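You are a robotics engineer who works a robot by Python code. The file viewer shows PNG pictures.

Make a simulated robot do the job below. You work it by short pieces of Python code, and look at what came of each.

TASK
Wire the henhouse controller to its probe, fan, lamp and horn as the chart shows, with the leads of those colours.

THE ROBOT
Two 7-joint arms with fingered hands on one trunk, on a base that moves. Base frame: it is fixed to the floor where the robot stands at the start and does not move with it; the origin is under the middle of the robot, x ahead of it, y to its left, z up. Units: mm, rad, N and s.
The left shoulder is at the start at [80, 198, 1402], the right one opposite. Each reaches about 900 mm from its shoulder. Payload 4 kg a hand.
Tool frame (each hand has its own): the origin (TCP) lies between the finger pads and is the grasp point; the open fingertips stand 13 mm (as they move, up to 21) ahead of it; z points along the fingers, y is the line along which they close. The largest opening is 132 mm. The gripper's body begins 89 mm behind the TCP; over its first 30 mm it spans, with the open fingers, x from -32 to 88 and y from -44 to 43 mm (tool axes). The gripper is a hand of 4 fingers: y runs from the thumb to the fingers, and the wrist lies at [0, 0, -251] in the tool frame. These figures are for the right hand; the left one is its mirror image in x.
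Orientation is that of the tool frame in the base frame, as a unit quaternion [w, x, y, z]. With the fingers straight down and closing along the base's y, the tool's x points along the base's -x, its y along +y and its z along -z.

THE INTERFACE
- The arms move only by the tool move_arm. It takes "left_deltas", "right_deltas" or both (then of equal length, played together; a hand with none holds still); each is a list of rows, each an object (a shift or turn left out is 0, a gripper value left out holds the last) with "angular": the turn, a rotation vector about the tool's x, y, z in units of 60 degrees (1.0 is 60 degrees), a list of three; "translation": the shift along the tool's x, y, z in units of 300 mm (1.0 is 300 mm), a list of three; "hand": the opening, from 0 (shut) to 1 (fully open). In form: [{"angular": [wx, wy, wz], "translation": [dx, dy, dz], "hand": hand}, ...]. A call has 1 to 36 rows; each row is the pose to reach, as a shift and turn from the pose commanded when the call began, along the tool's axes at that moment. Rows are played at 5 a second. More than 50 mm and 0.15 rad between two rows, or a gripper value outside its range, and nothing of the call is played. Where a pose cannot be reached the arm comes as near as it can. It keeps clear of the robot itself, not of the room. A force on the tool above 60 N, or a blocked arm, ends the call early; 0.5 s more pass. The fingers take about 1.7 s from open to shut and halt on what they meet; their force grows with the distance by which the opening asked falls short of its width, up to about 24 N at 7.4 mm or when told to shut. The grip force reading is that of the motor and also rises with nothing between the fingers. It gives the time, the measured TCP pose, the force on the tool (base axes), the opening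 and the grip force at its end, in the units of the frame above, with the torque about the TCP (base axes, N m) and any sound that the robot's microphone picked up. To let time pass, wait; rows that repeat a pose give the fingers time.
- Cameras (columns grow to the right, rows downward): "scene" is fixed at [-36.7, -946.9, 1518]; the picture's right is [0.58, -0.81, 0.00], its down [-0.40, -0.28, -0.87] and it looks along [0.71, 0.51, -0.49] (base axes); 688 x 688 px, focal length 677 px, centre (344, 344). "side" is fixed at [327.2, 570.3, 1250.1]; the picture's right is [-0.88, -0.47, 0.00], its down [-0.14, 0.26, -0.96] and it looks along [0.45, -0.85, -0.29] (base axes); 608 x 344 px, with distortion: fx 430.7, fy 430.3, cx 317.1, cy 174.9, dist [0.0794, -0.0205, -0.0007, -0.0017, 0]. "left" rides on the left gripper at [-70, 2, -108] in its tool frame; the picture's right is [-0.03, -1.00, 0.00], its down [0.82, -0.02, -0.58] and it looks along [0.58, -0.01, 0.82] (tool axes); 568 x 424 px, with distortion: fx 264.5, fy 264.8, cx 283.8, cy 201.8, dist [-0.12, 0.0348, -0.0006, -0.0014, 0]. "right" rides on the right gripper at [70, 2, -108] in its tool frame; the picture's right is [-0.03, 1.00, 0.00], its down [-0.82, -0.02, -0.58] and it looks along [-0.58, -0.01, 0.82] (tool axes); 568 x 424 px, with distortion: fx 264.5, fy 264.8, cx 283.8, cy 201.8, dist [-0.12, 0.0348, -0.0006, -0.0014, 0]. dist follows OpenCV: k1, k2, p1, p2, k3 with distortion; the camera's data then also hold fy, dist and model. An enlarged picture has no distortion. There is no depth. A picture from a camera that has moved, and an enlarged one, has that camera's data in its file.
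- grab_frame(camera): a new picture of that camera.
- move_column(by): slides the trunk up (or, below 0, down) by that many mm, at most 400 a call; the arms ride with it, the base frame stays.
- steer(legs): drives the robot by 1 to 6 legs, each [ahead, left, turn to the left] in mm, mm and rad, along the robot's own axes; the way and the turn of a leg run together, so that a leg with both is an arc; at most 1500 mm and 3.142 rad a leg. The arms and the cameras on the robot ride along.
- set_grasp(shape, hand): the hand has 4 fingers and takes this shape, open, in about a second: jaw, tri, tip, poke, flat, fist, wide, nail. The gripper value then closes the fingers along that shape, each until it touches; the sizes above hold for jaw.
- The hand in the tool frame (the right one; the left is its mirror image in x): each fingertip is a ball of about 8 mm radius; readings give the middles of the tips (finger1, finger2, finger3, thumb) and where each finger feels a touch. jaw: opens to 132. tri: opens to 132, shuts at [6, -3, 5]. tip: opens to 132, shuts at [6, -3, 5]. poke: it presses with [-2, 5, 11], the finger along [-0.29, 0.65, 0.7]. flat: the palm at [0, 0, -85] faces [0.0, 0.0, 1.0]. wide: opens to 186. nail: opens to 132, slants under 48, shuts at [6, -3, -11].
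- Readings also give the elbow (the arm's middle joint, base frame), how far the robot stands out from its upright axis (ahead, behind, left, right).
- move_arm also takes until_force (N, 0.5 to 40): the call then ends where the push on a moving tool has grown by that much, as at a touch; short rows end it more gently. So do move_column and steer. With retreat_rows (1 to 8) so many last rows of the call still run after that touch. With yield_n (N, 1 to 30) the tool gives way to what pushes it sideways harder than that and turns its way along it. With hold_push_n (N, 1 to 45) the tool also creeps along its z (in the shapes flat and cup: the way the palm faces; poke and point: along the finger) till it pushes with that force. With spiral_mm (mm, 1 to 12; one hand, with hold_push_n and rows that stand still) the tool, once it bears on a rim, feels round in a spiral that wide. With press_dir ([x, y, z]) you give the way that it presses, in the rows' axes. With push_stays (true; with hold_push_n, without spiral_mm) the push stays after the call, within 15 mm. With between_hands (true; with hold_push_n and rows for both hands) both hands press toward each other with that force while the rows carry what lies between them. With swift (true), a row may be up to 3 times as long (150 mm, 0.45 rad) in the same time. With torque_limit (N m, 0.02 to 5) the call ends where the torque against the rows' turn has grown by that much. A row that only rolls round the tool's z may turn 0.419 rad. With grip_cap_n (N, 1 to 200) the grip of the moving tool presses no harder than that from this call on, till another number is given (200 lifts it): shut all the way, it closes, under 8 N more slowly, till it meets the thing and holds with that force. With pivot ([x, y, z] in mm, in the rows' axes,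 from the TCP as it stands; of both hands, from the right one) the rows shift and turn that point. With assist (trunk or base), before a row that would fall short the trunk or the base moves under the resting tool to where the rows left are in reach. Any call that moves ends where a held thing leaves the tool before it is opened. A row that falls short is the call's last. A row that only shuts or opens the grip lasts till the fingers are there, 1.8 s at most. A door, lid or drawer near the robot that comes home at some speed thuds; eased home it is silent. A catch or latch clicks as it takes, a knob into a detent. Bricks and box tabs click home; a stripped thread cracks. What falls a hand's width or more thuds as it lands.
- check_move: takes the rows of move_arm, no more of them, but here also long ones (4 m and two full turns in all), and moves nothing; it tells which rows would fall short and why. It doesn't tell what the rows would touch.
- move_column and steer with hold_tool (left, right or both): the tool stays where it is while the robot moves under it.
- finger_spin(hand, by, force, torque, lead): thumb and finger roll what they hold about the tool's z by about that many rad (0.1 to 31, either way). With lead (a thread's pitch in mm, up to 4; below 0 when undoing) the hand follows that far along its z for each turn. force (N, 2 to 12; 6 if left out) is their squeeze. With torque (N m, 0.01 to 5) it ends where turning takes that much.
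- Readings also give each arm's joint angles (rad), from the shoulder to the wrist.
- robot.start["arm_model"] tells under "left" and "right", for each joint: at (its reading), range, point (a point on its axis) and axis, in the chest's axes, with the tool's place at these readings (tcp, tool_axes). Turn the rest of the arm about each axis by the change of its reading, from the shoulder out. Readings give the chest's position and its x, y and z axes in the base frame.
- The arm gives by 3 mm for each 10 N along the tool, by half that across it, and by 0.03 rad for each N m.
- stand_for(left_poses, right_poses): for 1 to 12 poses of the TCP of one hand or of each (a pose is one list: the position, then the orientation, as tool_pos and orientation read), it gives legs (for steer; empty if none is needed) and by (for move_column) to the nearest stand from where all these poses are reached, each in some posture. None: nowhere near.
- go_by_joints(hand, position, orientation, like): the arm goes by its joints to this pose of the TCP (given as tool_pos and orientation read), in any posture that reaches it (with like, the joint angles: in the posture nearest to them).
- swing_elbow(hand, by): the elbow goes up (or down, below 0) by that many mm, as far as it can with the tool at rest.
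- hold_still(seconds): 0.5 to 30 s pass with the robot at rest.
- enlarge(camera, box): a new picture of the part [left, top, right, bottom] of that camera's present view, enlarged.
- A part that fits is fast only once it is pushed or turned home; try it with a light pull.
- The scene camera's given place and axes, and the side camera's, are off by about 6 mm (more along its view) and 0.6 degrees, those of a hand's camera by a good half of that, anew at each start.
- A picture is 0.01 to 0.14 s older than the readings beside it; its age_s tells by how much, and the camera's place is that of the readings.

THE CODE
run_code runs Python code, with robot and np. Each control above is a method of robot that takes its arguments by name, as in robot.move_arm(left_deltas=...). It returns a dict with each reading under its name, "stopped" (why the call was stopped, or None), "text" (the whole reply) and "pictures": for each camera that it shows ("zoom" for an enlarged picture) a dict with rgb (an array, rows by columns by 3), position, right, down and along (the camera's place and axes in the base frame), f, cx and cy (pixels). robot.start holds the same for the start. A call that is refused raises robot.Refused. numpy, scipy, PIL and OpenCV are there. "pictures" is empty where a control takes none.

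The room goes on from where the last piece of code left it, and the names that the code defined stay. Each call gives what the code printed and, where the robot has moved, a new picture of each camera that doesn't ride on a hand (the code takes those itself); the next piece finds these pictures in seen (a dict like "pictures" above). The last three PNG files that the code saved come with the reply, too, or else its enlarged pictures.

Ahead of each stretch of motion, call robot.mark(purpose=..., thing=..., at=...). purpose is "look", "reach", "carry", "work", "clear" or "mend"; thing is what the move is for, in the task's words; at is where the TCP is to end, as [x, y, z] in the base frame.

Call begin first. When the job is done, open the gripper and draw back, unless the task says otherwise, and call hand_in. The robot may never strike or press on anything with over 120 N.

Request:
begin()

```text
The code runs in /workdir/runs/start0.
t: 0.0
left_tool_pos: [530.5, -9.4, 986.5]
left_orientation: [-0.001, 0.0, 1.0, 0.001]
left_ft_force: [0.3, -0.4, 0.6]
left_wrist_torque: [0.0, 0.03, 0.01]
left_width: 132.1
left_gripper_force: 0.0
left_shape: jaw
left_fingertips: [[-17.5, 74.2, 4.9], [17.3, 74.2, 5.5], [17.7, -74.0, 5.2], [-17.7, -73.6, 5.0]]
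left_joint angles: [-0.431, 0.461, 0.173, 1.393, 1.958, 2.738, -2.321]
left_elbow: [264.7, 113.9, 1138.2]
right_tool_pos: [329.6, -320.7, 987.2]
right_orientation: [0.0, -0.001, 1.0, 0.0]
right_ft_force: [0.0, 0.6, -0.1]
right_wrist_torque: [-0.02, 0.02, -0.01]
right_width: 131.7
right_gripper_force: 0.1
right_shape: jaw
right_fingertips: [[18.0, 74.2, 4.8], [-18.1, 74.1, 4.8], [-17.9, -73.8, 4.8], [17.3, -73.6, 5.1]]
right_joint angles: [0.459, -0.702, 1.086, 1.662, 1.901, 2.803, -0.129]
right_elbow: [69.3, -192.5, 1133.1]
trunk travel left (down, up): [-811.0, 29.0]
robot x, y, heading: [0.3, -2.3, -0.001]
stands out: [624.0, 275.0, 287.0, 403.0]
chest position: [2.0, -1.3, 1401.5]
chest axes: [[1.0, 0.0, -0.0018], [0.0, 1.0, 0.0008], [0.0018, -0.0008, 1.0]]
at 0 s; pictures: scene, side
```

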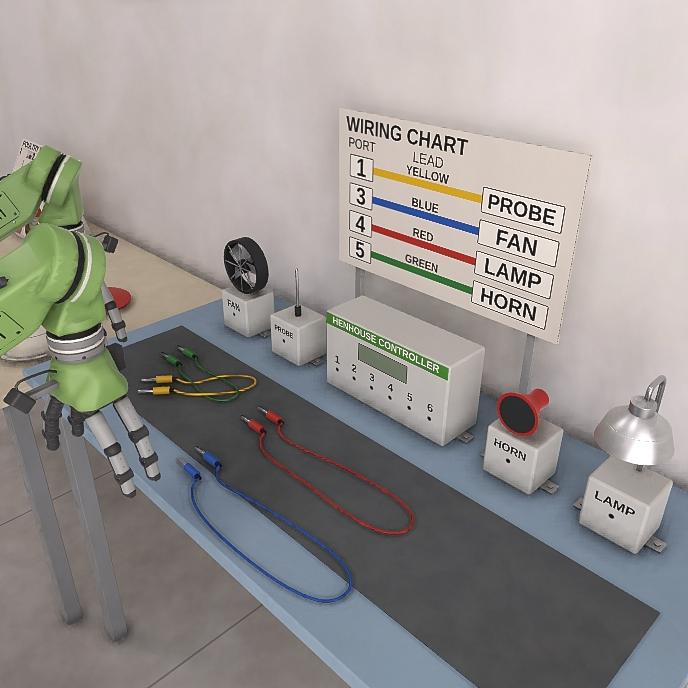

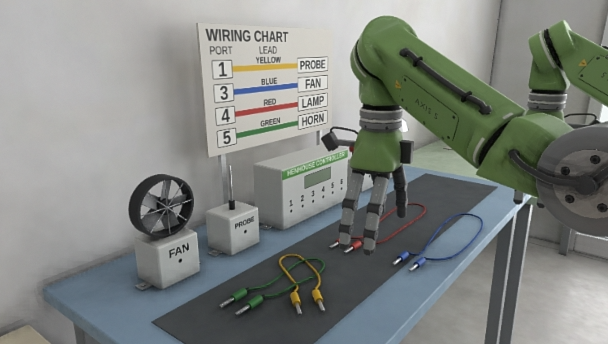

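```python
import numpy as np, cv2, json
from PIL import Image
print(robot.start.keys())
for k,v in robot.start.items():
    if k not in('pictures','text'): print(k,v)
for k,p in robot.start['pictures'].items():
    print(k,{a:b for a,b in p.items() if a!='rgb'})
def save(p,name,scale=1):
    im=Image.fromarray(p['rgb'] if isinstance(p,dict) else p)
    if scale!=1: im=im.resize((int(im.width*scale),int(im.height*scale)),Image.LANCZOS)
    im.save(name)
L0=robot.grab_frame(camera='left'); R0=robot.grab_frame(camera='right')
print(L0['text'])
save(L0['pictures']['left'],'l.png',2); save(R0['pictures']['right'],'r.png',2)
```

```text
dict_keys(['stopped', 'text', 't', 'left_tool_pos', 'left_orientation', 'left_ft_force', 'left_wrist_torque', 'left_width', 'left_gripper_force', 'left_shape', 'left_fingertips', 'left_joint angles', 'left_elbow', 'right_tool_pos', 'right_orientation', 'right_ft_force', 'right_wrist_torque', 'right_width', 'right_gripper_force', 'right_shape', 'right_fingertips', 'right_joint angles', 'right_elbow', 'trunk travel left (down, up)', 'robot x, y, heading', 'stands out', 'chest position', 'chest axes', 'pictures', 'arm_model'])
stopped None
t 0.0
left_tool_pos [530.5, -9.4, 986.5]
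left_orientation [-0.001, 0.0, 1.0, 0.001]
left_ft_force [0.3, -0.4, 0.6]
left_wrist_torque [0.0, 0.03, 0.01]
left_width 132.1
left_gripper_force 0.0
left_shape jaw
left_fingertips [[-17.5, 74.2, 4.9], [17.3, 74.2, 5.5], [17.7, -74.0, 5.2], [-17.7, -73.6, 5.0]]
left_joint angles [-0.431, 0.461, 0.173, 1.393, 1.958, 2.738, -2.321]
left_elbow [264.7, 113.9, 1138.2]
right_tool_pos [329.6, -320.7, 987.2]
right_orientation [0.0, -0.001, 1.0, 0.0]
right_ft_force [0.0, 0.6, -0.1]
right_wrist_torque [-0.02, 0.02, -0.01]
right_width 131.7
right_gripper_force 0.1
right_shape jaw
right_fingertips [[18.0, 74.2, 4.8], [-18.1, 74.1, 4.8], [-17.9, -73.8, 4.8], [17.3, -73.6, 5.1]]
right_joint angles [0.459, -0.702, 1.086, 1.662, 1.901, 2.803, -0.129]
right_elbow [69.3, -192.5, 1133.1]
trunk travel left (down, up) [-811.0, 29.0]
robot x, y, heading [0.3, -2.3, -0.001]
stands out [624.0, 275.0, 287.0, 403.0]
chest position [2.0, -1.3, 1401.5]
chest axes [[1.0, 0.0, -0.0018], [0.0, 1.0, 0.0008], [0.0018, -0.0008, 1.0]]
arm_model {'left': {'at': [-0.43162, 0.46007, 0.17261, 1.39365, 1.95896, 2.73772, -2.32164], 'range': [[-1.8675, 1.8675], [-1.15192, 2.16421], [-0.45379, 1.65806], [0.03491, 2.56563], [-2.86234, 2.86234], [-2.86234, 2.86234], [-3.00197, 3.00197]], 'point': [[77.3, 198.7, 100.2], [77.5, 198.7, 0.1], [145.5, 167.3, -150.2], [262.3, 113.6, -264.1], [356.3, 70.3, -253.3], [525.4, -7.6, -161.6], [525.6, -7.6, -231.6]], 'axis': [[-0.0018, 0.0008, 1.0], [-0.4183, -0.9083, 0.0], [-0.4183, -0.9083, 0.0], [-0.4183, -0.9083, 0.0], [-0.8149, 0.3753, -0.4417], [-0.5921, 0.6334, 0.4982], [-0.0026, 0.0008, 1.0]], 'slides': [False, False, False, False, False, False, False], 'tcp': [526.0, -7.8, -413.0], 'tool_axes': [[-1.0, 0.0, -0.0026], [0.0, 1.0, -0.0008], [0.0026, -0.0008, -1.0]]}, 'right':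 {'at': [0.45832, -0.70145, 1.08612, 1.66208, 1.90084, 2.80282, -0.12846], 'range': [[-1.8675, 1.8675], [-1.15192, 2.16421], [-0.45379, 1.65806], [0.03491, 2.56563], [-2.86234, 2.86234], [-2.86234, 2.86234], [-3.00197, 3.00197]], 'point': [[77.3, -196.3, 100.5], [77.5, -196.4, 0.4], [-19.5, -148.6, -128.1], [67.2, -191.3, -270.0], [159.8, -237.0, -257.1], [325.1, -318.5, -161.7], [325.3, -318.6, -231.7]], 'axis': [[0.0018, -0.0008, -1.0], [-0.4424, -0.8968, -0.0001], [-0.4424, -0.8968, -0.0001], [-0.4424, -0.8968, -0.0001], [0.7964, -0.3929, 0.4598], [0.8603, -0.1114, -0.4974], [0.0031, -0.0008, -1.0]], 'slides': [False, False, False, False, False, False, False], 'tcp': [325.9, -318.7, -413.1], 'tool_axes': [[-1.0, 0.0001, -0.0031], [0.0001, 1.0, -0.0008], [0.0031, -0.0008, -1.0]]}}
scene {'position': array([ -36.7, -946.9, 1518. ]), 'right': array([ 0.5805, -0.8142,  0.    ]), 'down': array([-0.3996, -0.2849, -0.8713]), 'along': array([ 0.7094,  0.5058, -0.4908]), 'f': 677.0, 'cx': 344.0, 'cy': 344.0, 'age_s': 0.037}
right {'position': array([ 258.2, -319.5, 1095.1]), 'right': array([0.0245, 0.9997, 0.0012]), 'down': array([ 0.8166, -0.0207,  0.577 ]), 'along': array([ 0.5768, -0.0131, -0.8167]), 'f': 264.5, 'cx': 283.8, 'cy': 201.8, 'fy': 264.8, 'dist': array([-0.12  ,  0.0348, -0.0006, -0.0014,  0.    ]), 'model': 'radial', 'age_s': 0.03}
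left {'position': array([ 599.4,   -7.5, 1095.2]), 'right': array([ 2.550e-02, -9.997e-01, -8.000e-04]), 'down': array([-0.8156, -0.0212,  0.5783]), 'along': array([-0.5782, -0.0141, -0.8158]), 'f': 264.5, 'cx': 283.8, 'cy': 201.8, 'fy': 264.8, 'dist': array([-0.12  ,  0.0348, -0.0006, -0.0014,  0.    ]), 'model': 'radial', 'age_s': 0.013}
side {'position': array([ 327.2,  570.3, 1250.1]), 'right': array([-0.8839, -0.4677,  0.    ]), 'down': array([-0.1361,  0.2573, -0.9567]), 'along': array([ 0.4474, -0.8456, -0.2911]), 'f': 430.7, 'cx': 317.1, 'cy': 174.9, 'fy': 430.3, 'dist': array([ 0.0794, -0.0205, -0.0007, -0.0017,  0.    ]), 'model': 'radial', 'age_s': 0.031}
taken
at 0 s; pictures: l.png, r.png
```

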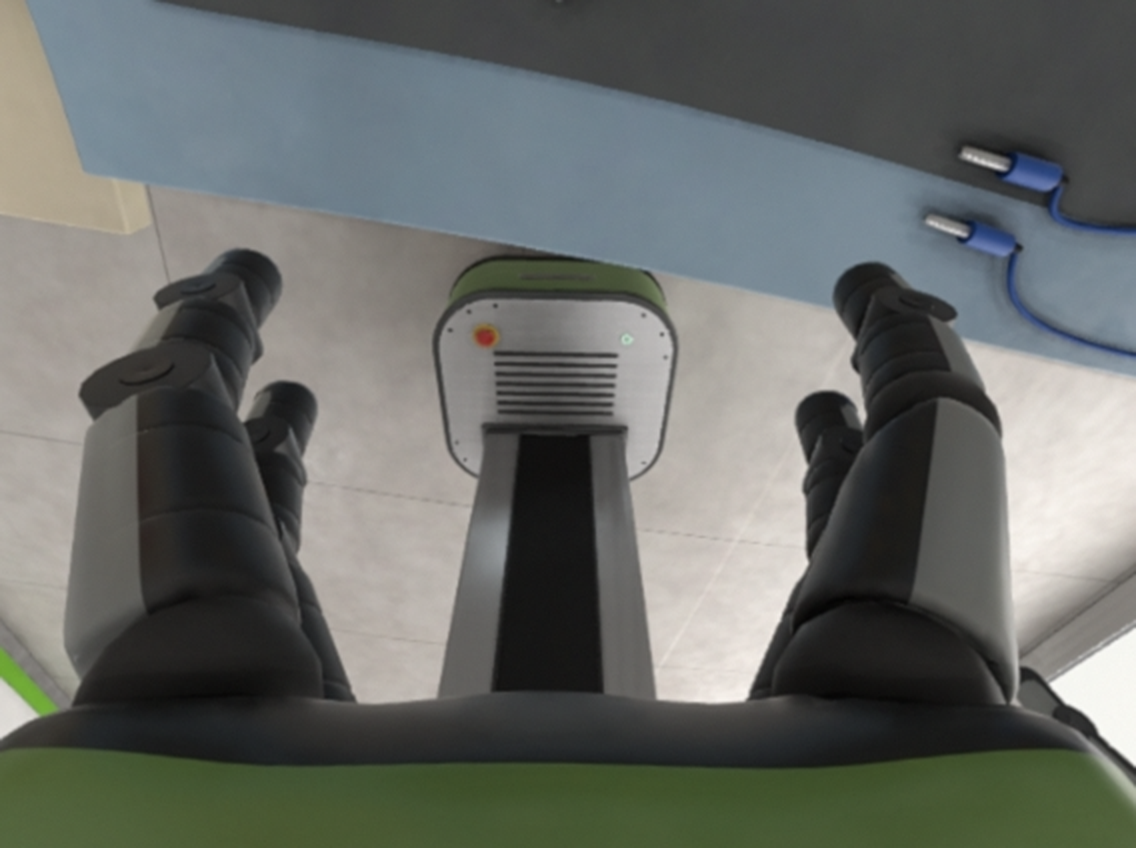

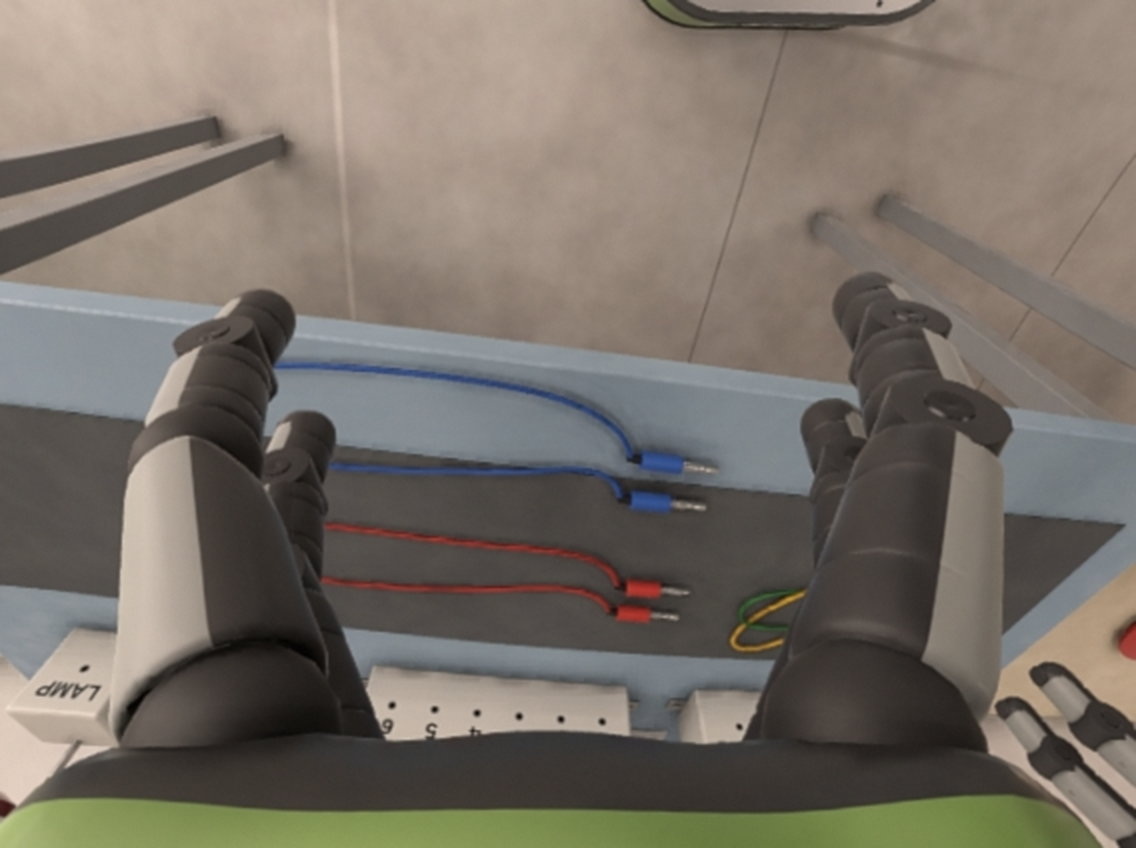

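```python
Z={}
def zoom(cam,box,name=None):
    r=robot.enlarge(camera=cam,box=box)
    p=r['pictures']['zoom']
    if name: 
        Z[name]=p; save(p,name+'.png')
    return p
a=zoom('scene',[120,320,300,500],'s_leads')
b=zoom('scene',[310,280,490,460],'s_ctrl')
c=zoom('scene',[200,220,360,380],'s_fan')
for p in (a,b,c): print({k:v for k,v in p.items() if k!='rgb'},p['rgb'].shape)
```

```text
{'position': array([ -36.7, -946.9, 1518. ]), 'right': array([ 0.5805, -0.8142,  0.    ]), 'down': array([-0.3996, -0.2849, -0.8713]), 'along': array([ 0.7094,  0.5058, -0.4908]), 'f': 2587.8, 'cx': 856.2, 'cy': 91.7, 'age_s': 0.037} (688, 688, 3)
{'position': array([ -36.7, -946.9, 1518. ]), 'right': array([ 0.5805, -0.8142,  0.    ]), 'down': array([-0.3996, -0.2849, -0.8713]), 'along': array([ 0.7094,  0.5058, -0.4908]), 'f': 2587.8, 'cx': 130.0, 'cy': 244.6, 'age_s': 0.037} (688, 688, 3)
{'position': array([ -36.7, -946.9, 1518. ]), 'right': array([ 0.5805, -0.8142,  0.    ]), 'down': array([-0.3996, -0.2849, -0.8713]), 'along': array([ 0.7094,  0.5058, -0.4908]), 'f': 2911.3, 'cx': 619.2, 'cy': 533.2, 'age_s': 0.037} (688, 688, 3)
at 0 s; pictures: s_leads.png, s_ctrl.png, s_fan.png
```

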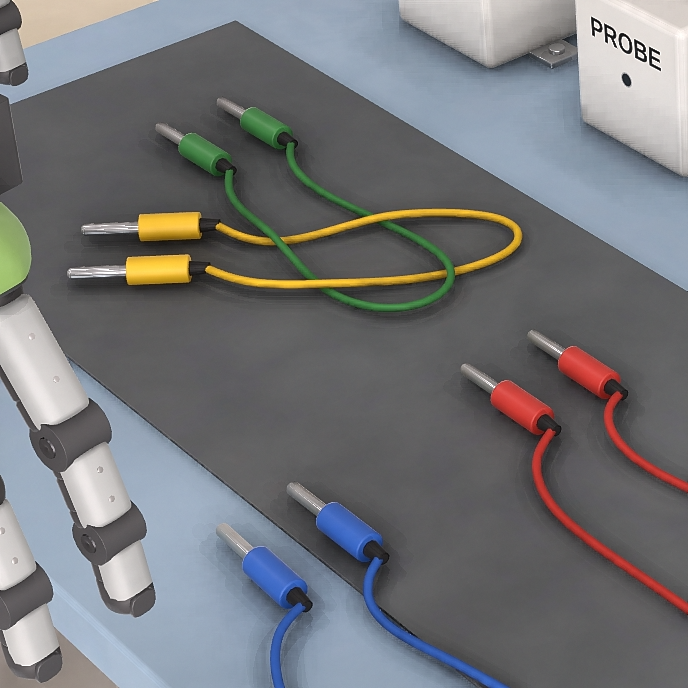

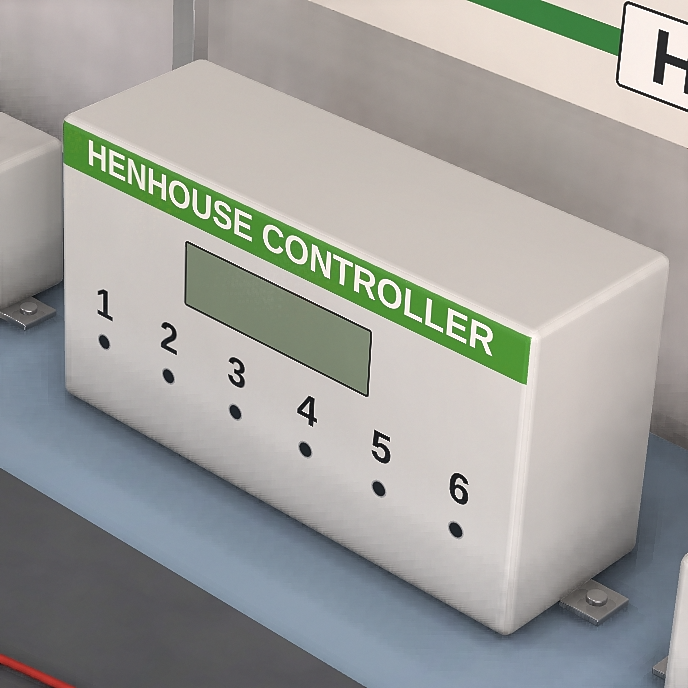

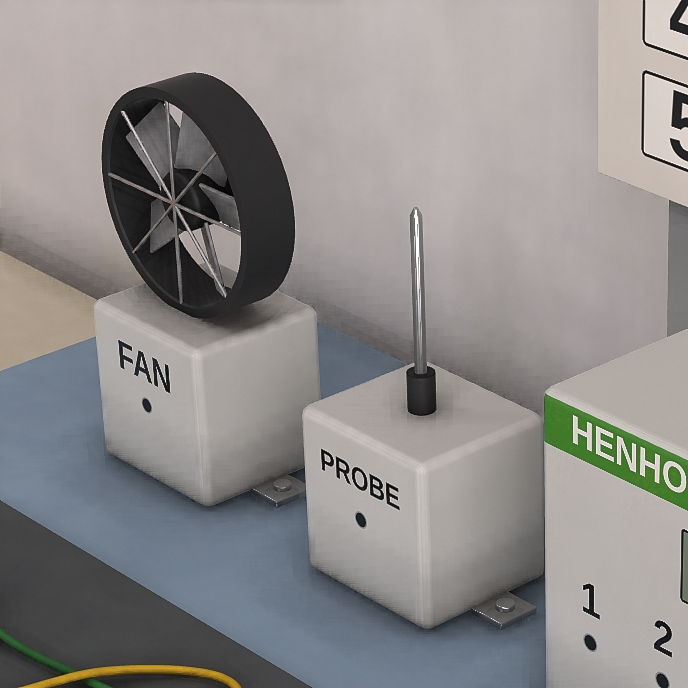

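```python
a=zoom('scene',[470,380,688,598],'s_horn')
b=zoom('side',[205,230,345,330],'d_leads')
c=zoom('side',[130,150,370,300],'d_ctrl')
for p in (a,b,c): print({k:v for k,v in p.items() if k!='rgb'},p['rgb'].shape)
```

```text
{'position': array([ -36.7, -946.9, 1518. ]), 'right': array([ 0.5805, -0.8142,  0.    ]), 'down': array([-0.3996, -0.2849, -0.8713]), 'along': array([ 0.7094,  0.5058, -0.4908]), 'f': 2136.7, 'cx': -397.7, 'cy': -113.6, 'age_s': 0.037} (688, 688, 3)
{'position': array([ 327.2,  570.3, 1250.1]), 'right': array([-0.8839, -0.4677,  0.    ]), 'down': array([-0.1361,  0.2573, -0.9567]), 'along': array([ 0.4474, -0.8456, -0.2911]), 'f': 1502.7, 'cx': 449.3, 'cy': -191.2, 'age_s': 0.031} (346, 608, 3)
{'position': array([ 327.2,  570.3, 1250.1]), 'right': array([-0.8839, -0.4677,  0.    ]), 'down': array([-0.1361,  0.2573, -0.9567]), 'along': array([ 0.4474, -0.8456, -0.2911]), 'f': 997.0, 'cx': 455.8, 'cy': 57.6, 'age_s': 0.031} (346, 608, 3)
at 0 s; pictures: s_horn.png, d_leads.png, d_ctrl.png
```

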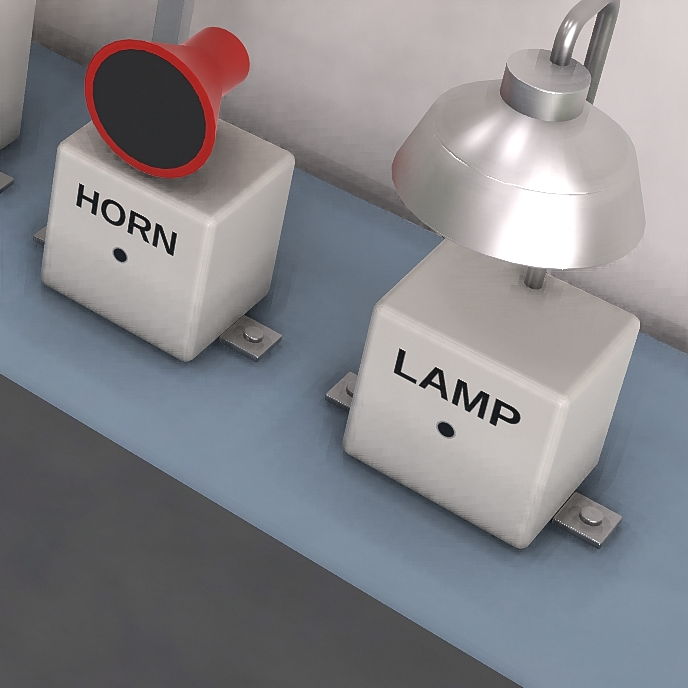

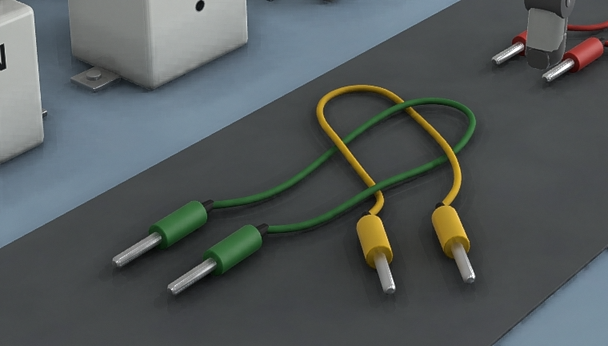

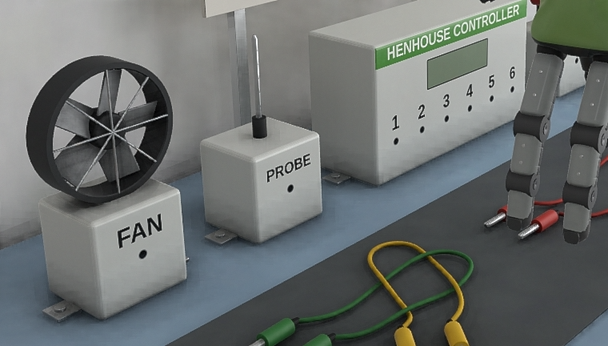

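```python
a=zoom('scene',[330,100,600,370],'s_chart')
b=zoom('scene',[160,330,270,440],'s_cross')
c=zoom('side',[320,195,490,290],'d_rb')
for p in (a,b,c): print({k:v for k,v in p.items() if k!='rgb'},p['rgb'].shape)
```

```text
{'position': array([ -36.7, -946.9, 1518. ]), 'right': array([ 0.5805, -0.8142,  0.    ]), 'down': array([-0.3996, -0.2849, -0.8713]), 'along': array([ 0.7094,  0.5058, -0.4908]), 'f': 1725.2, 'cx': 35.7, 'cy': 621.7, 'age_s': 0.037} (688, 688, 3)
{'position': array([ -36.7, -946.9, 1518. ]), 'right': array([ 0.5805, -0.8142,  0.    ]), 'down': array([-0.3996, -0.2849, -0.8713]), 'along': array([ 0.7094,  0.5058, -0.4908]), 'f': 4234.6, 'cx': 1150.8, 'cy': 87.6, 'age_s': 0.037} (688, 688, 3)
{'position': array([ 327.2,  570.3, 1250.1]), 'right': array([-0.8839, -0.4677,  0.    ]), 'down': array([-0.1361,  0.2573, -0.9567]), 'along': array([ 0.4474, -0.8456, -0.2911]), 'f': 1556.5, 'cx': -10.7, 'cy': -70.6, 'age_s': 0.031} (346, 608, 3)
at 0 s; pictures: s_chart.png, s_cross.png, d_rb.png
```

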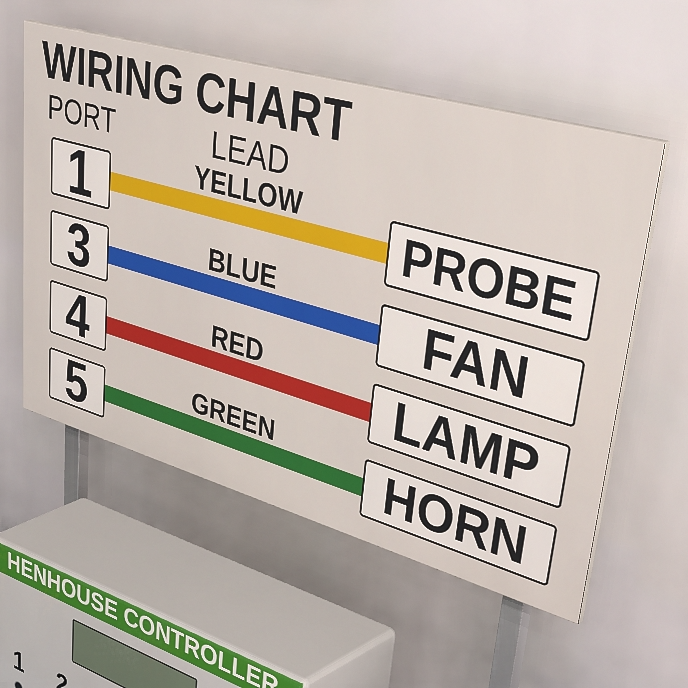

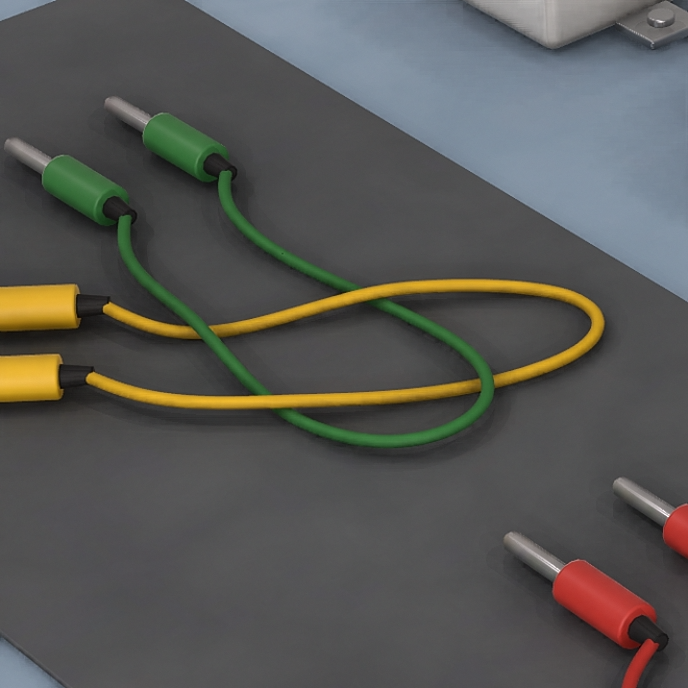

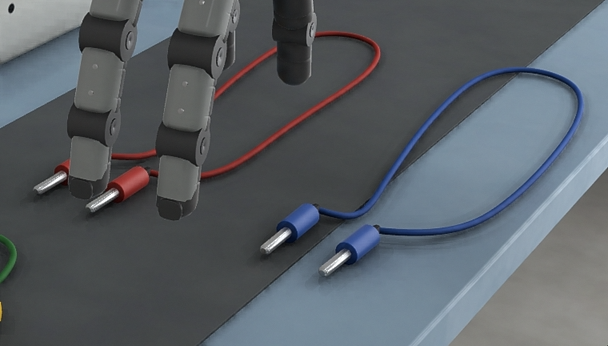

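```python
from scipy.spatial.transform import Rotation as Rot
from scipy.optimize import least_squares
np.set_printoptions(precision=2,suppress=True,linewidth=160)
def ray(p,u,v):
    if 'dist' in p:
        K=np.array([[p['f'],0,p['cx']],[0,p.get('fy',p['f']),p['cy']],[0,0,1]])
        x,y=cv2.undistortPointsIter(np.array([[[u,v]]],float),K,np.array(p['dist']),None,None,(3,100,1e-9))[0,0]
    else:
        x=(u-p['cx'])/p['f']; y=(v-p['cy'])/p['f']
    d=p['along']+x*p['right']+y*p['down']
    return np.array(p['position'],float),d/np.linalg.norm(d)
def proj(p,X):
    d=np.asarray(X,float)-p['position']
    z=d@p['along']; x=d@p['right']/z; y=d@p['down']/z
    if 'dist' in p:
        k1,k2,p1,p2,k3=p['dist']; r2=x*x+y*y; s=1+k1*r2+k2*r2*r2
        x,y=x*s+2*p1*x*y+p2*(r2+2*x*x), y*s+p1*(r2+2*y*y)+2*p2*x*y
    return np.stack([p['cx']+p['f']*x,p['cy']+p.get('fy',p['f'])*y],-1)
def tri(*obs):
    A=np.zeros((3,3));b=np.zeros(3);rs=[]
    for p,u,v in obs:
        o,d=ray(p,u,v);M=np.eye(3)-np.outer(d,d);A+=M;b+=M@o;rs.append((o,M))
    X=np.linalg.solve(A,b)
    return X,[round(float(np.linalg.norm(M@(X-o))),1) for o,M in rs]
def onz(p,u,v,z):
    o,d=ray(p,u,v);return o+d*(z-o[2])/d[2]
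def blob(p,u,v,r=12):
    g=p['rgb'].astype(float).mean(2)
    for it in range(2):
        u0,v0=int(round(u)),int(round(v))
        w=g[v0-r:v0+r+1,u0-r:u0+r+1]
        lo=w.min();hi=np.percentile(w,80)
        m=np.clip((hi-w)/(hi-lo)-0.35,0,0.4)
        yy,xx=np.mgrid[-r:r+1,-r:r+1]
        m=m*(xx*xx+yy*yy<=r*r)
        u=u0+(m*xx).sum()/m.sum();v=v0+(m*yy).sum()/m.sum()
    return float(u),float(v)
obs={}
for n,s,d in [('1',(104,342),(396,141)),('2',(168,376),(422,129)),('3',(235,411),(447,119)),('4',(305,449),(470,108)),('5',(378,489),(492,99)),('6',(456,529),(513,89))]:
    obs[n]=[(Z['s_ctrl'],*blob(Z['s_ctrl'],*s)),(Z['d_ctrl'],*blob(Z['d_ctrl'],*d,5))]
obs['fan']=[(Z['s_fan'],*blob(Z['s_fan'],147,405)),(Z['d_ctrl'],*blob(Z['d_ctrl'],143,254,7))]
obs['probe']=[(Z['s_fan'],*blob(Z['s_fan'],361,519)),(Z['d_ctrl'],*blob(Z['d_ctrl'],290,188,6))]
for n,o in obs.items(): print(n,tri(*o))
pl={'G1tip':((219,102),(115,263)),'G2tip':((158,128),(171,291)),'Y1tip':((82,230),(390,291)),'Y2tip':((68,274),(469,279))}
for n,(s,d) in pl.items(): print(n,tri((Z['s_leads'],*s),(Z['d_leads'],*d)))
pl={'R1tip':((531,335),(37,190)),'R2tip':((464,369),(91,208)),'B1tip':((291,487),(265,250)),'B2tip':((221,528),(324,272))}
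for n,(s,d) in pl.items(): print(n,tri((Z['s_leads'],*s),(Z['d_rb'],*d)))
a=zoom('right',[290,215,410,335],'r_plugs')
b=zoom('right',[180,320,380,380],'r_ports')
c=zoom('left',[440,60,560,150],'l_blue')
```

```text
1 (array([ 857.06, -295.24,  843.53]), [4.0, 4.0])
2 (array([ 849.68, -339.47,  843.36]), [4.0, 4.0])
3 (array([ 842.05, -383.74,  843.23]), [4.0, 4.0])
4 (array([ 834.56, -428.01,  843.11]), [4.1, 4.1])
5 (array([ 827.22, -472.3 ,  842.9 ]), [4.1, 4.1])
6 (array([ 819.6 , -516.68,  842.83]), [4.1, 4.1])
fan (array([911.64,  26.09, 844.47]), [3.7, 3.7])
probe (array([ 883.32, -140.66,  843.98]), [3.8, 3.8])
G1tip (array([779.91,  68.99, 808.8 ]), [4.0, 4.0])
G2tip (array([740.65,  74.32, 808.66]), [3.9, 3.9])
Y1tip (array([646.43,  24.25, 809.16]), [3.3, 3.3])
Y2tip (array([616.13,  -2.12, 809.2 ]), [3.9, 3.9])
R1tip (array([ 711.01, -223.99,  808.42]), [4.0, 4.0])
R2tip (array([ 671.19, -217.53,  808.65]), [3.8, 3.8])
B1tip (array([ 560.88, -217.31,  808.68]), [3.5, 3.5])
B2tip (array([ 524.51, -212.03,  806.89]), [3.3, 3.3])
at 0 s; pictures: r_plugs.png, r_ports.png, l_blue.png
```

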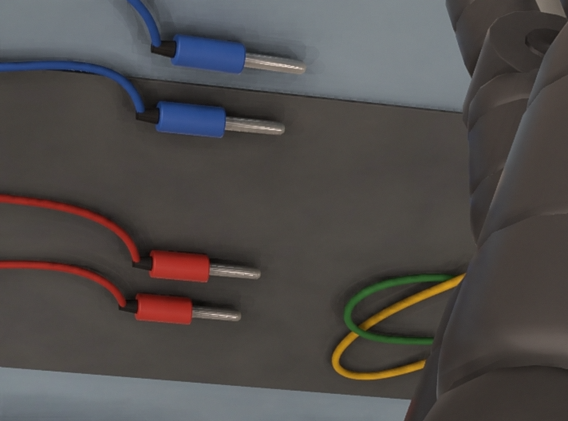

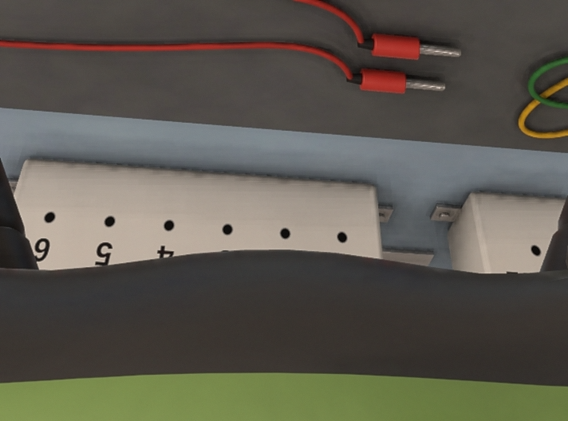

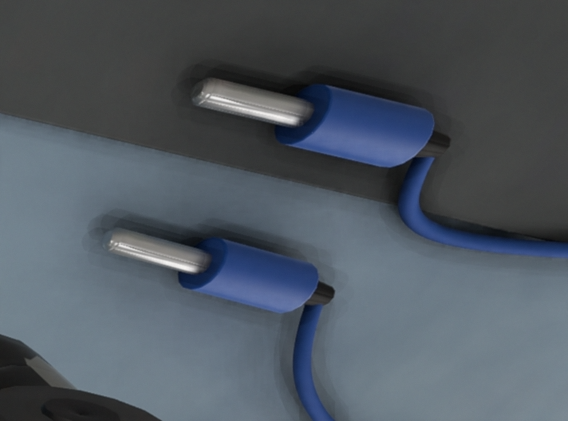

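```python
def grid(p,name,step=50,scale=1,pts=None):
    im=p['rgb'].copy()
    if scale!=1: im=cv2.resize(im,None,fx=scale,fy=scale,interpolation=cv2.INTER_CUBIC)
    if step:
        for x in range(0,p['rgb'].shape[1],step):
            cv2.line(im,(int(x*scale),0),(int(x*scale),8),(255,255,0),1); cv2.putText(im,str(x),(int(x*scale)+2,20),0,0.4,(255,255,0),1)
        for y in range(0,p['rgb'].shape[0],step):
            cv2.line(im,(0,int(y*scale)),(8,int(y*scale)),(255,255,0),1); cv2.putText(im,str(y),(10,int(y*scale)+4),0,0.4,(255,255,0),1)
    if pts is not None:
        for u,v in pts: cv2.drawMarker(im,(int(round((u+.5)*scale-.5)),int(round((v+.5)*scale-.5))),(255,0,255),cv2.MARKER_CROSS,7,1)
    Image.fromarray(im).save(name)
S0=robot.start['pictures']
# rectified top view of the table from the scene camera
def topview(p,x0,x1,y0,y1,z,res=0.5):
    xs=np.arange(x1,x0,-res); ys=np.arange(y1,y0,-res)
    X=np.stack([*np.meshgrid(xs,ys,indexing='ij'),np.full((len(xs),len(ys)),z)],-1)
    uv=proj(p,X).astype(np.float32)
    return cv2.remap(p['rgb'],uv[...,0],uv[...,1],cv2.INTER_CUBIC)
def gridtop(im,x0,x1,y0,y1,res,step=50):
    im=im.copy()
    for x in np.arange(np.ceil(x0/step)*step,x1,step):
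        r=int((x1-x)/res); cv2.line(im,(0,r),(im.shape[1],r),(200,200,200),1) if False else None
        cv2.putText(im,str(int(x)),(2,r+4),0,0.4,(255,255,0),1)
        for y in np.arange(np.ceil(y0/step)*step,y1,step):
            c=int((y1-y)/res); cv2.drawMarker(im,(c,r),(255,255,255),cv2.MARKER_CROSS,5,1)
    for y in np.arange(np.ceil(y0/step)*step,y1,step):
        c=int((y1-y)/res); cv2.putText(im,str(int(y)),(c-12,12),0,0.4,(255,255,0),1)
    return im
big=zoom('scene',[100,280,500,680])
im=topview(S0['scene'],380,1000,-950,200,803,1.0)
Image.fromarray(gridtop(im,380,1000,-950,200,1.0)).save('top.png')
im=topview(Z['s_leads'],580,860,-240,110,805,0.35)
Image.fromarray(gridtop(im,580,860,-240,110,0.35)).save('top2.png')
im=topview(Z['d_leads'],580,860,-240,110,805,0.35)
Image.fromarray(gridtop(im,580,860,-240,110,0.35)).save('top3.png')
```

```text
at 0 s; pictures: top.png, top2.png, top3.png
```

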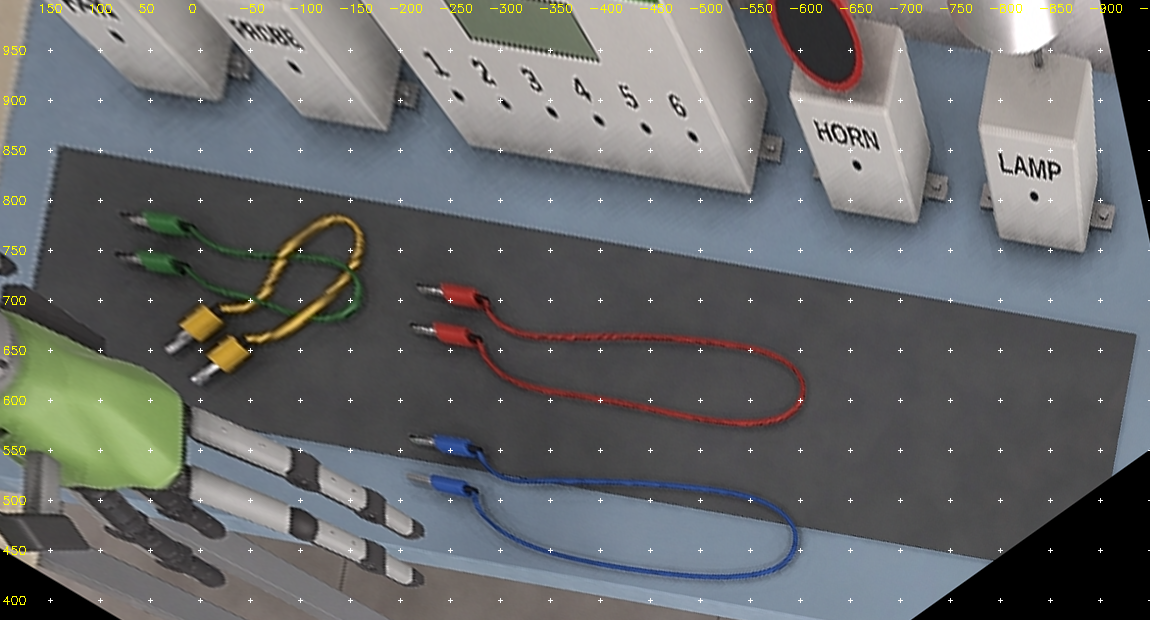

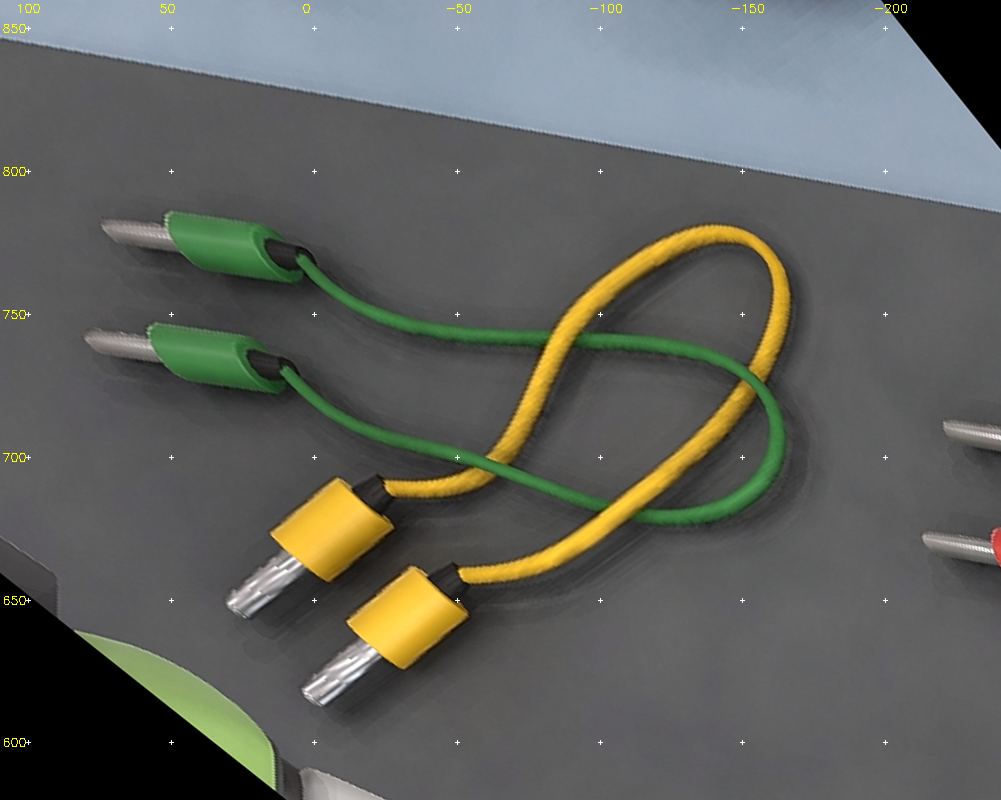

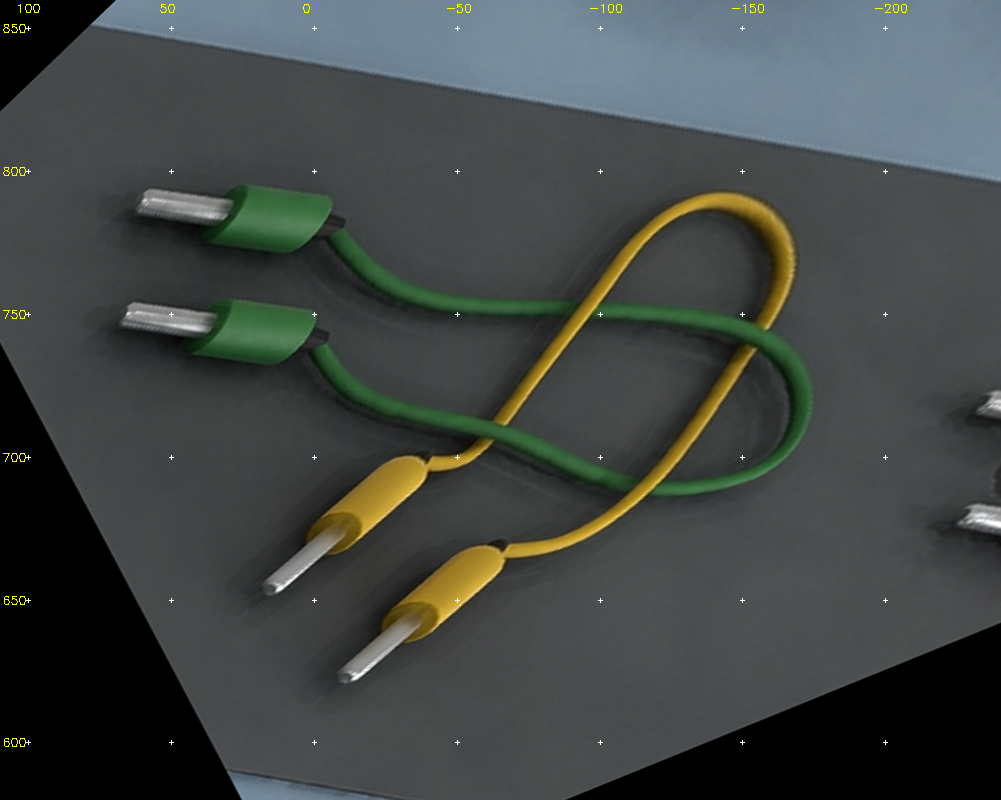

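```python
def cmask(rgb,col):
    hsv=cv2.cvtColor(rgb,cv2.COLOR_RGB2HSV).astype(int);h,s,v=hsv[...,0],hsv[...,1],hsv[...,2]
    if col=='R': return ((h<10)|(h>170))&(s>105)&(v>45)
    if col=='B': return (h>102)&(h<122)&(s>118)&(v>45)
    if col=='G': return (h>50)&(h<85)&(s>75)&(v>25)
    if col=='Y': return (h>14)&(h<32)&(s>110)&(v>55)
def body(p,col,u,v,k):
    m=cmask(p['rgb'],col).astype(np.uint8)
    o=cv2.morphologyEx(m,cv2.MORPH_OPEN,cv2.getStructuringElement(cv2.MORPH_ELLIPSE,(k,k)))
    n,lab=cv2.connectedComponents(o)
    l=lab[int(v),int(u)]
    assert l>0,(col,u,v)
    mm=cv2.dilate((lab==l).astype(np.uint8),cv2.getStructuringElement(cv2.MORPH_ELLIPSE,(k//2*2+1,k//2*2+1)))&m
    pts=np.argwhere(mm)[:,::-1].astype(np.int32)
    h=cv2.convexHull(pts);M=cv2.moments(h)
    return (M['m10']/M['m00'],M['m01']/M['m00']),h
bod={'G1':[('s_leads',262,124,13),('d_leads',180,222,15)],
'G2':[('s_leads',200,150,13),('d_leads',235,247,15)],
'Y1':[('s_leads',170,226,13),('d_leads',372,235,15)],
'Y2':[('s_leads',160,269,13),('d_leads',447,225,15)],
'R1':[('s_leads',585,368,13),('r_plugs',165,309,13)],
'R2':[('s_leads',520,405,13),('r_plugs',180,266,13),('d_rb',132,181,13)],
'B1':[('s_leads',348,530,15),('r_plugs',190,120,15),('d_rb',300,219,13),('l_blue',370,125,35)],
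'B2':[('s_leads',272,573,15),('r_plugs',210,53,15),('d_rb',362,240,13),('l_blue',265,275,35)]}
vis={}
for n,l in bod.items():
    obs[n]=[]
    for im,u,v,k in l:
        c,h=body(Z[im],n[0],u,v,k); obs[n].append((Z[im],*c))
        vis.setdefault(im,Z[im]['rgb'].copy()); cv2.polylines(vis[im],[h],True,(255,0,255),1)
    print(n,tri(*obs[n]))
for n,uv in [('6',(50,217)),('5',(109,221)),('4',(168,225)),('3',(227,229)),('2',(285,233)),('1',(342,237)),('probe',(536,251))]:
    obs[n]=obs[n][:2]+[(Z['r_ports'],*blob(Z['r_ports'],*uv,9))]
    print(n,tri(*obs[n]))
W=np.zeros((688+421,688+608,3),np.uint8)
W[:688,:688]=vis['s_leads'];W[:346,688:]=vis['d_leads'];W[346:692,688:]=vis['d_rb'];W[688:,:568]=vis['r_plugs'];W[688:,688:688+568]=vis['l_blue']
Image.fromarray(W).save('w.png')
a=zoom('right',[0,305,80,385],'r_lamp')
b=zoom('right',[490,225,568,300],'r_corner')
```

```text
G1 (array([773.31,  25.9 , 809.46]), [3.5, 3.5])
G2 (array([734.3 ,  31.76, 809.77]), [3.5, 3.5])
Y1 (array([675.07,  -9.61, 810.29]), [4.1, 4.1])
Y2 (array([644.7 , -36.09, 810.31]), [4.2, 4.2])
R1 (array([ 697.37, -269.51,  811.55]), [1.9, 1.9])
R2 (array([ 663.51, -260.98,  809.76]), [4.0, 0.9, 3.3])
Traceback (most recent call last):
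  File "code7", line 30, in <module>
    c,h=body(Z[im],n[0],u,v,k); obs[n].append((Z[im],*c))
        ~~~~^^^^^^^^^^^^^^^^^^
  File "code7", line 13, in body
    assert l>0,(col,u,v)
           ^^^
AssertionError: ('B', 300, 219)
at 0 s; pictures: none, as the robot has not moved
```

```python
print(cv2.cvtColor(Z['d_rb']['rgb'],cv2.COLOR_RGB2HSV)[[219,240,260,150],[300,362,420,200]], cv2.cvtColor(Z['l_blue']['rgb'],cv2.COLOR_RGB2HSV)[[125,275,350],[370,265,450]])
_cm=cmask
def cmask(rgb,col):
    if col=='B':
        r=rgb.astype(float)+1
        return (r[...,2]/r[...,1]>1.32)&(r[...,2]>40)
    return _cm(rgb,col)
vis={}
for n,l in bod.items():
    obs[n]=[]
    for im,u,v,k in l:
        c,h=body(Z[im],n[0],u,v,k); obs[n].append((Z[im],*c))
        vis.setdefault(im,Z[im]['rgb'].copy()); cv2.polylines(vis[im],[h],True,(255,0,255),1)
    print(n,tri(*obs[n]))
for n,uv in [('6',(50,217)),('5',(109,221)),('4',(168,225)),('3',(227,229)),('2',(285,233)),('1',(342,237)),('probe',(536,251))]:
    obs[n]=obs[n][:2]+[(Z['r_ports'],*blob(Z['r_ports'],*uv,9))]
    print(n,tri(*obs[n]))
W=np.zeros((692+421,688+608,3),np.uint8)
W[:688,:688]=vis['s_leads'];W[:346,688:]=vis['d_leads'];W[346:692,688:]=vis['d_rb'];W[692:,:568]=vis['r_plugs'];W[692:,688:688+568]=vis['l_blue']
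Image.fromarray(W).save('w.png')
a=zoom('right',[0,305,80,385],'r_lamp')
b=zoom('right',[490,225,568,300],'r_corner')
```

```text
[[112 114 175]
 [112 108 182]
 [105  62 143]
 [110  21  37]] [[111 155 123]
 [111 160 121]
 [102  47 136]]
G1 (array([773.31,  25.9 , 809.46]), [3.5, 3.5])
G2 (array([734.3 ,  31.76, 809.77]), [3.5, 3.5])
Y1 (array([675.07,  -9.61, 810.29]), [4.1, 4.1])
Y2 (array([644.7 , -36.09, 810.31]), [4.2, 4.2])
R1 (array([ 697.37, -269.51,  811.55]), [1.9, 1.9])
R2 (array([ 663.51, -260.98,  809.76]), [4.0, 0.9, 3.3])
B1 (array([ 554.19, -262.03,  809.13]), [4.9, 0.9, 2.7, 2.6])
B2 (array([ 516.26, -256.33,  806.71]), [4.9, 1.0, 2.7, 2.5])
6 (array([ 819.47, -517.43,  843.58]), [4.7, 3.7, 1.5])
5 (array([ 827.15, -473.1 ,  843.64]), [4.7, 3.7, 1.5])
4 (array([ 834.55, -428.78,  843.8 ]), [4.7, 3.6, 1.5])
3 (array([ 842.09, -384.46,  843.91]), [4.6, 3.5, 1.5])
2 (array([ 849.77, -340.13,  844.02]), [4.6, 3.5, 1.4])
1 (array([ 857.18, -295.8 ,  844.17]), [4.6, 3.4, 1.4])
probe (array([ 883.41, -140.76,  844.68]), [4.4, 3.2, 1.3])
at 0 s; pictures: w.png, r_lamp.png, r_corner.png
```

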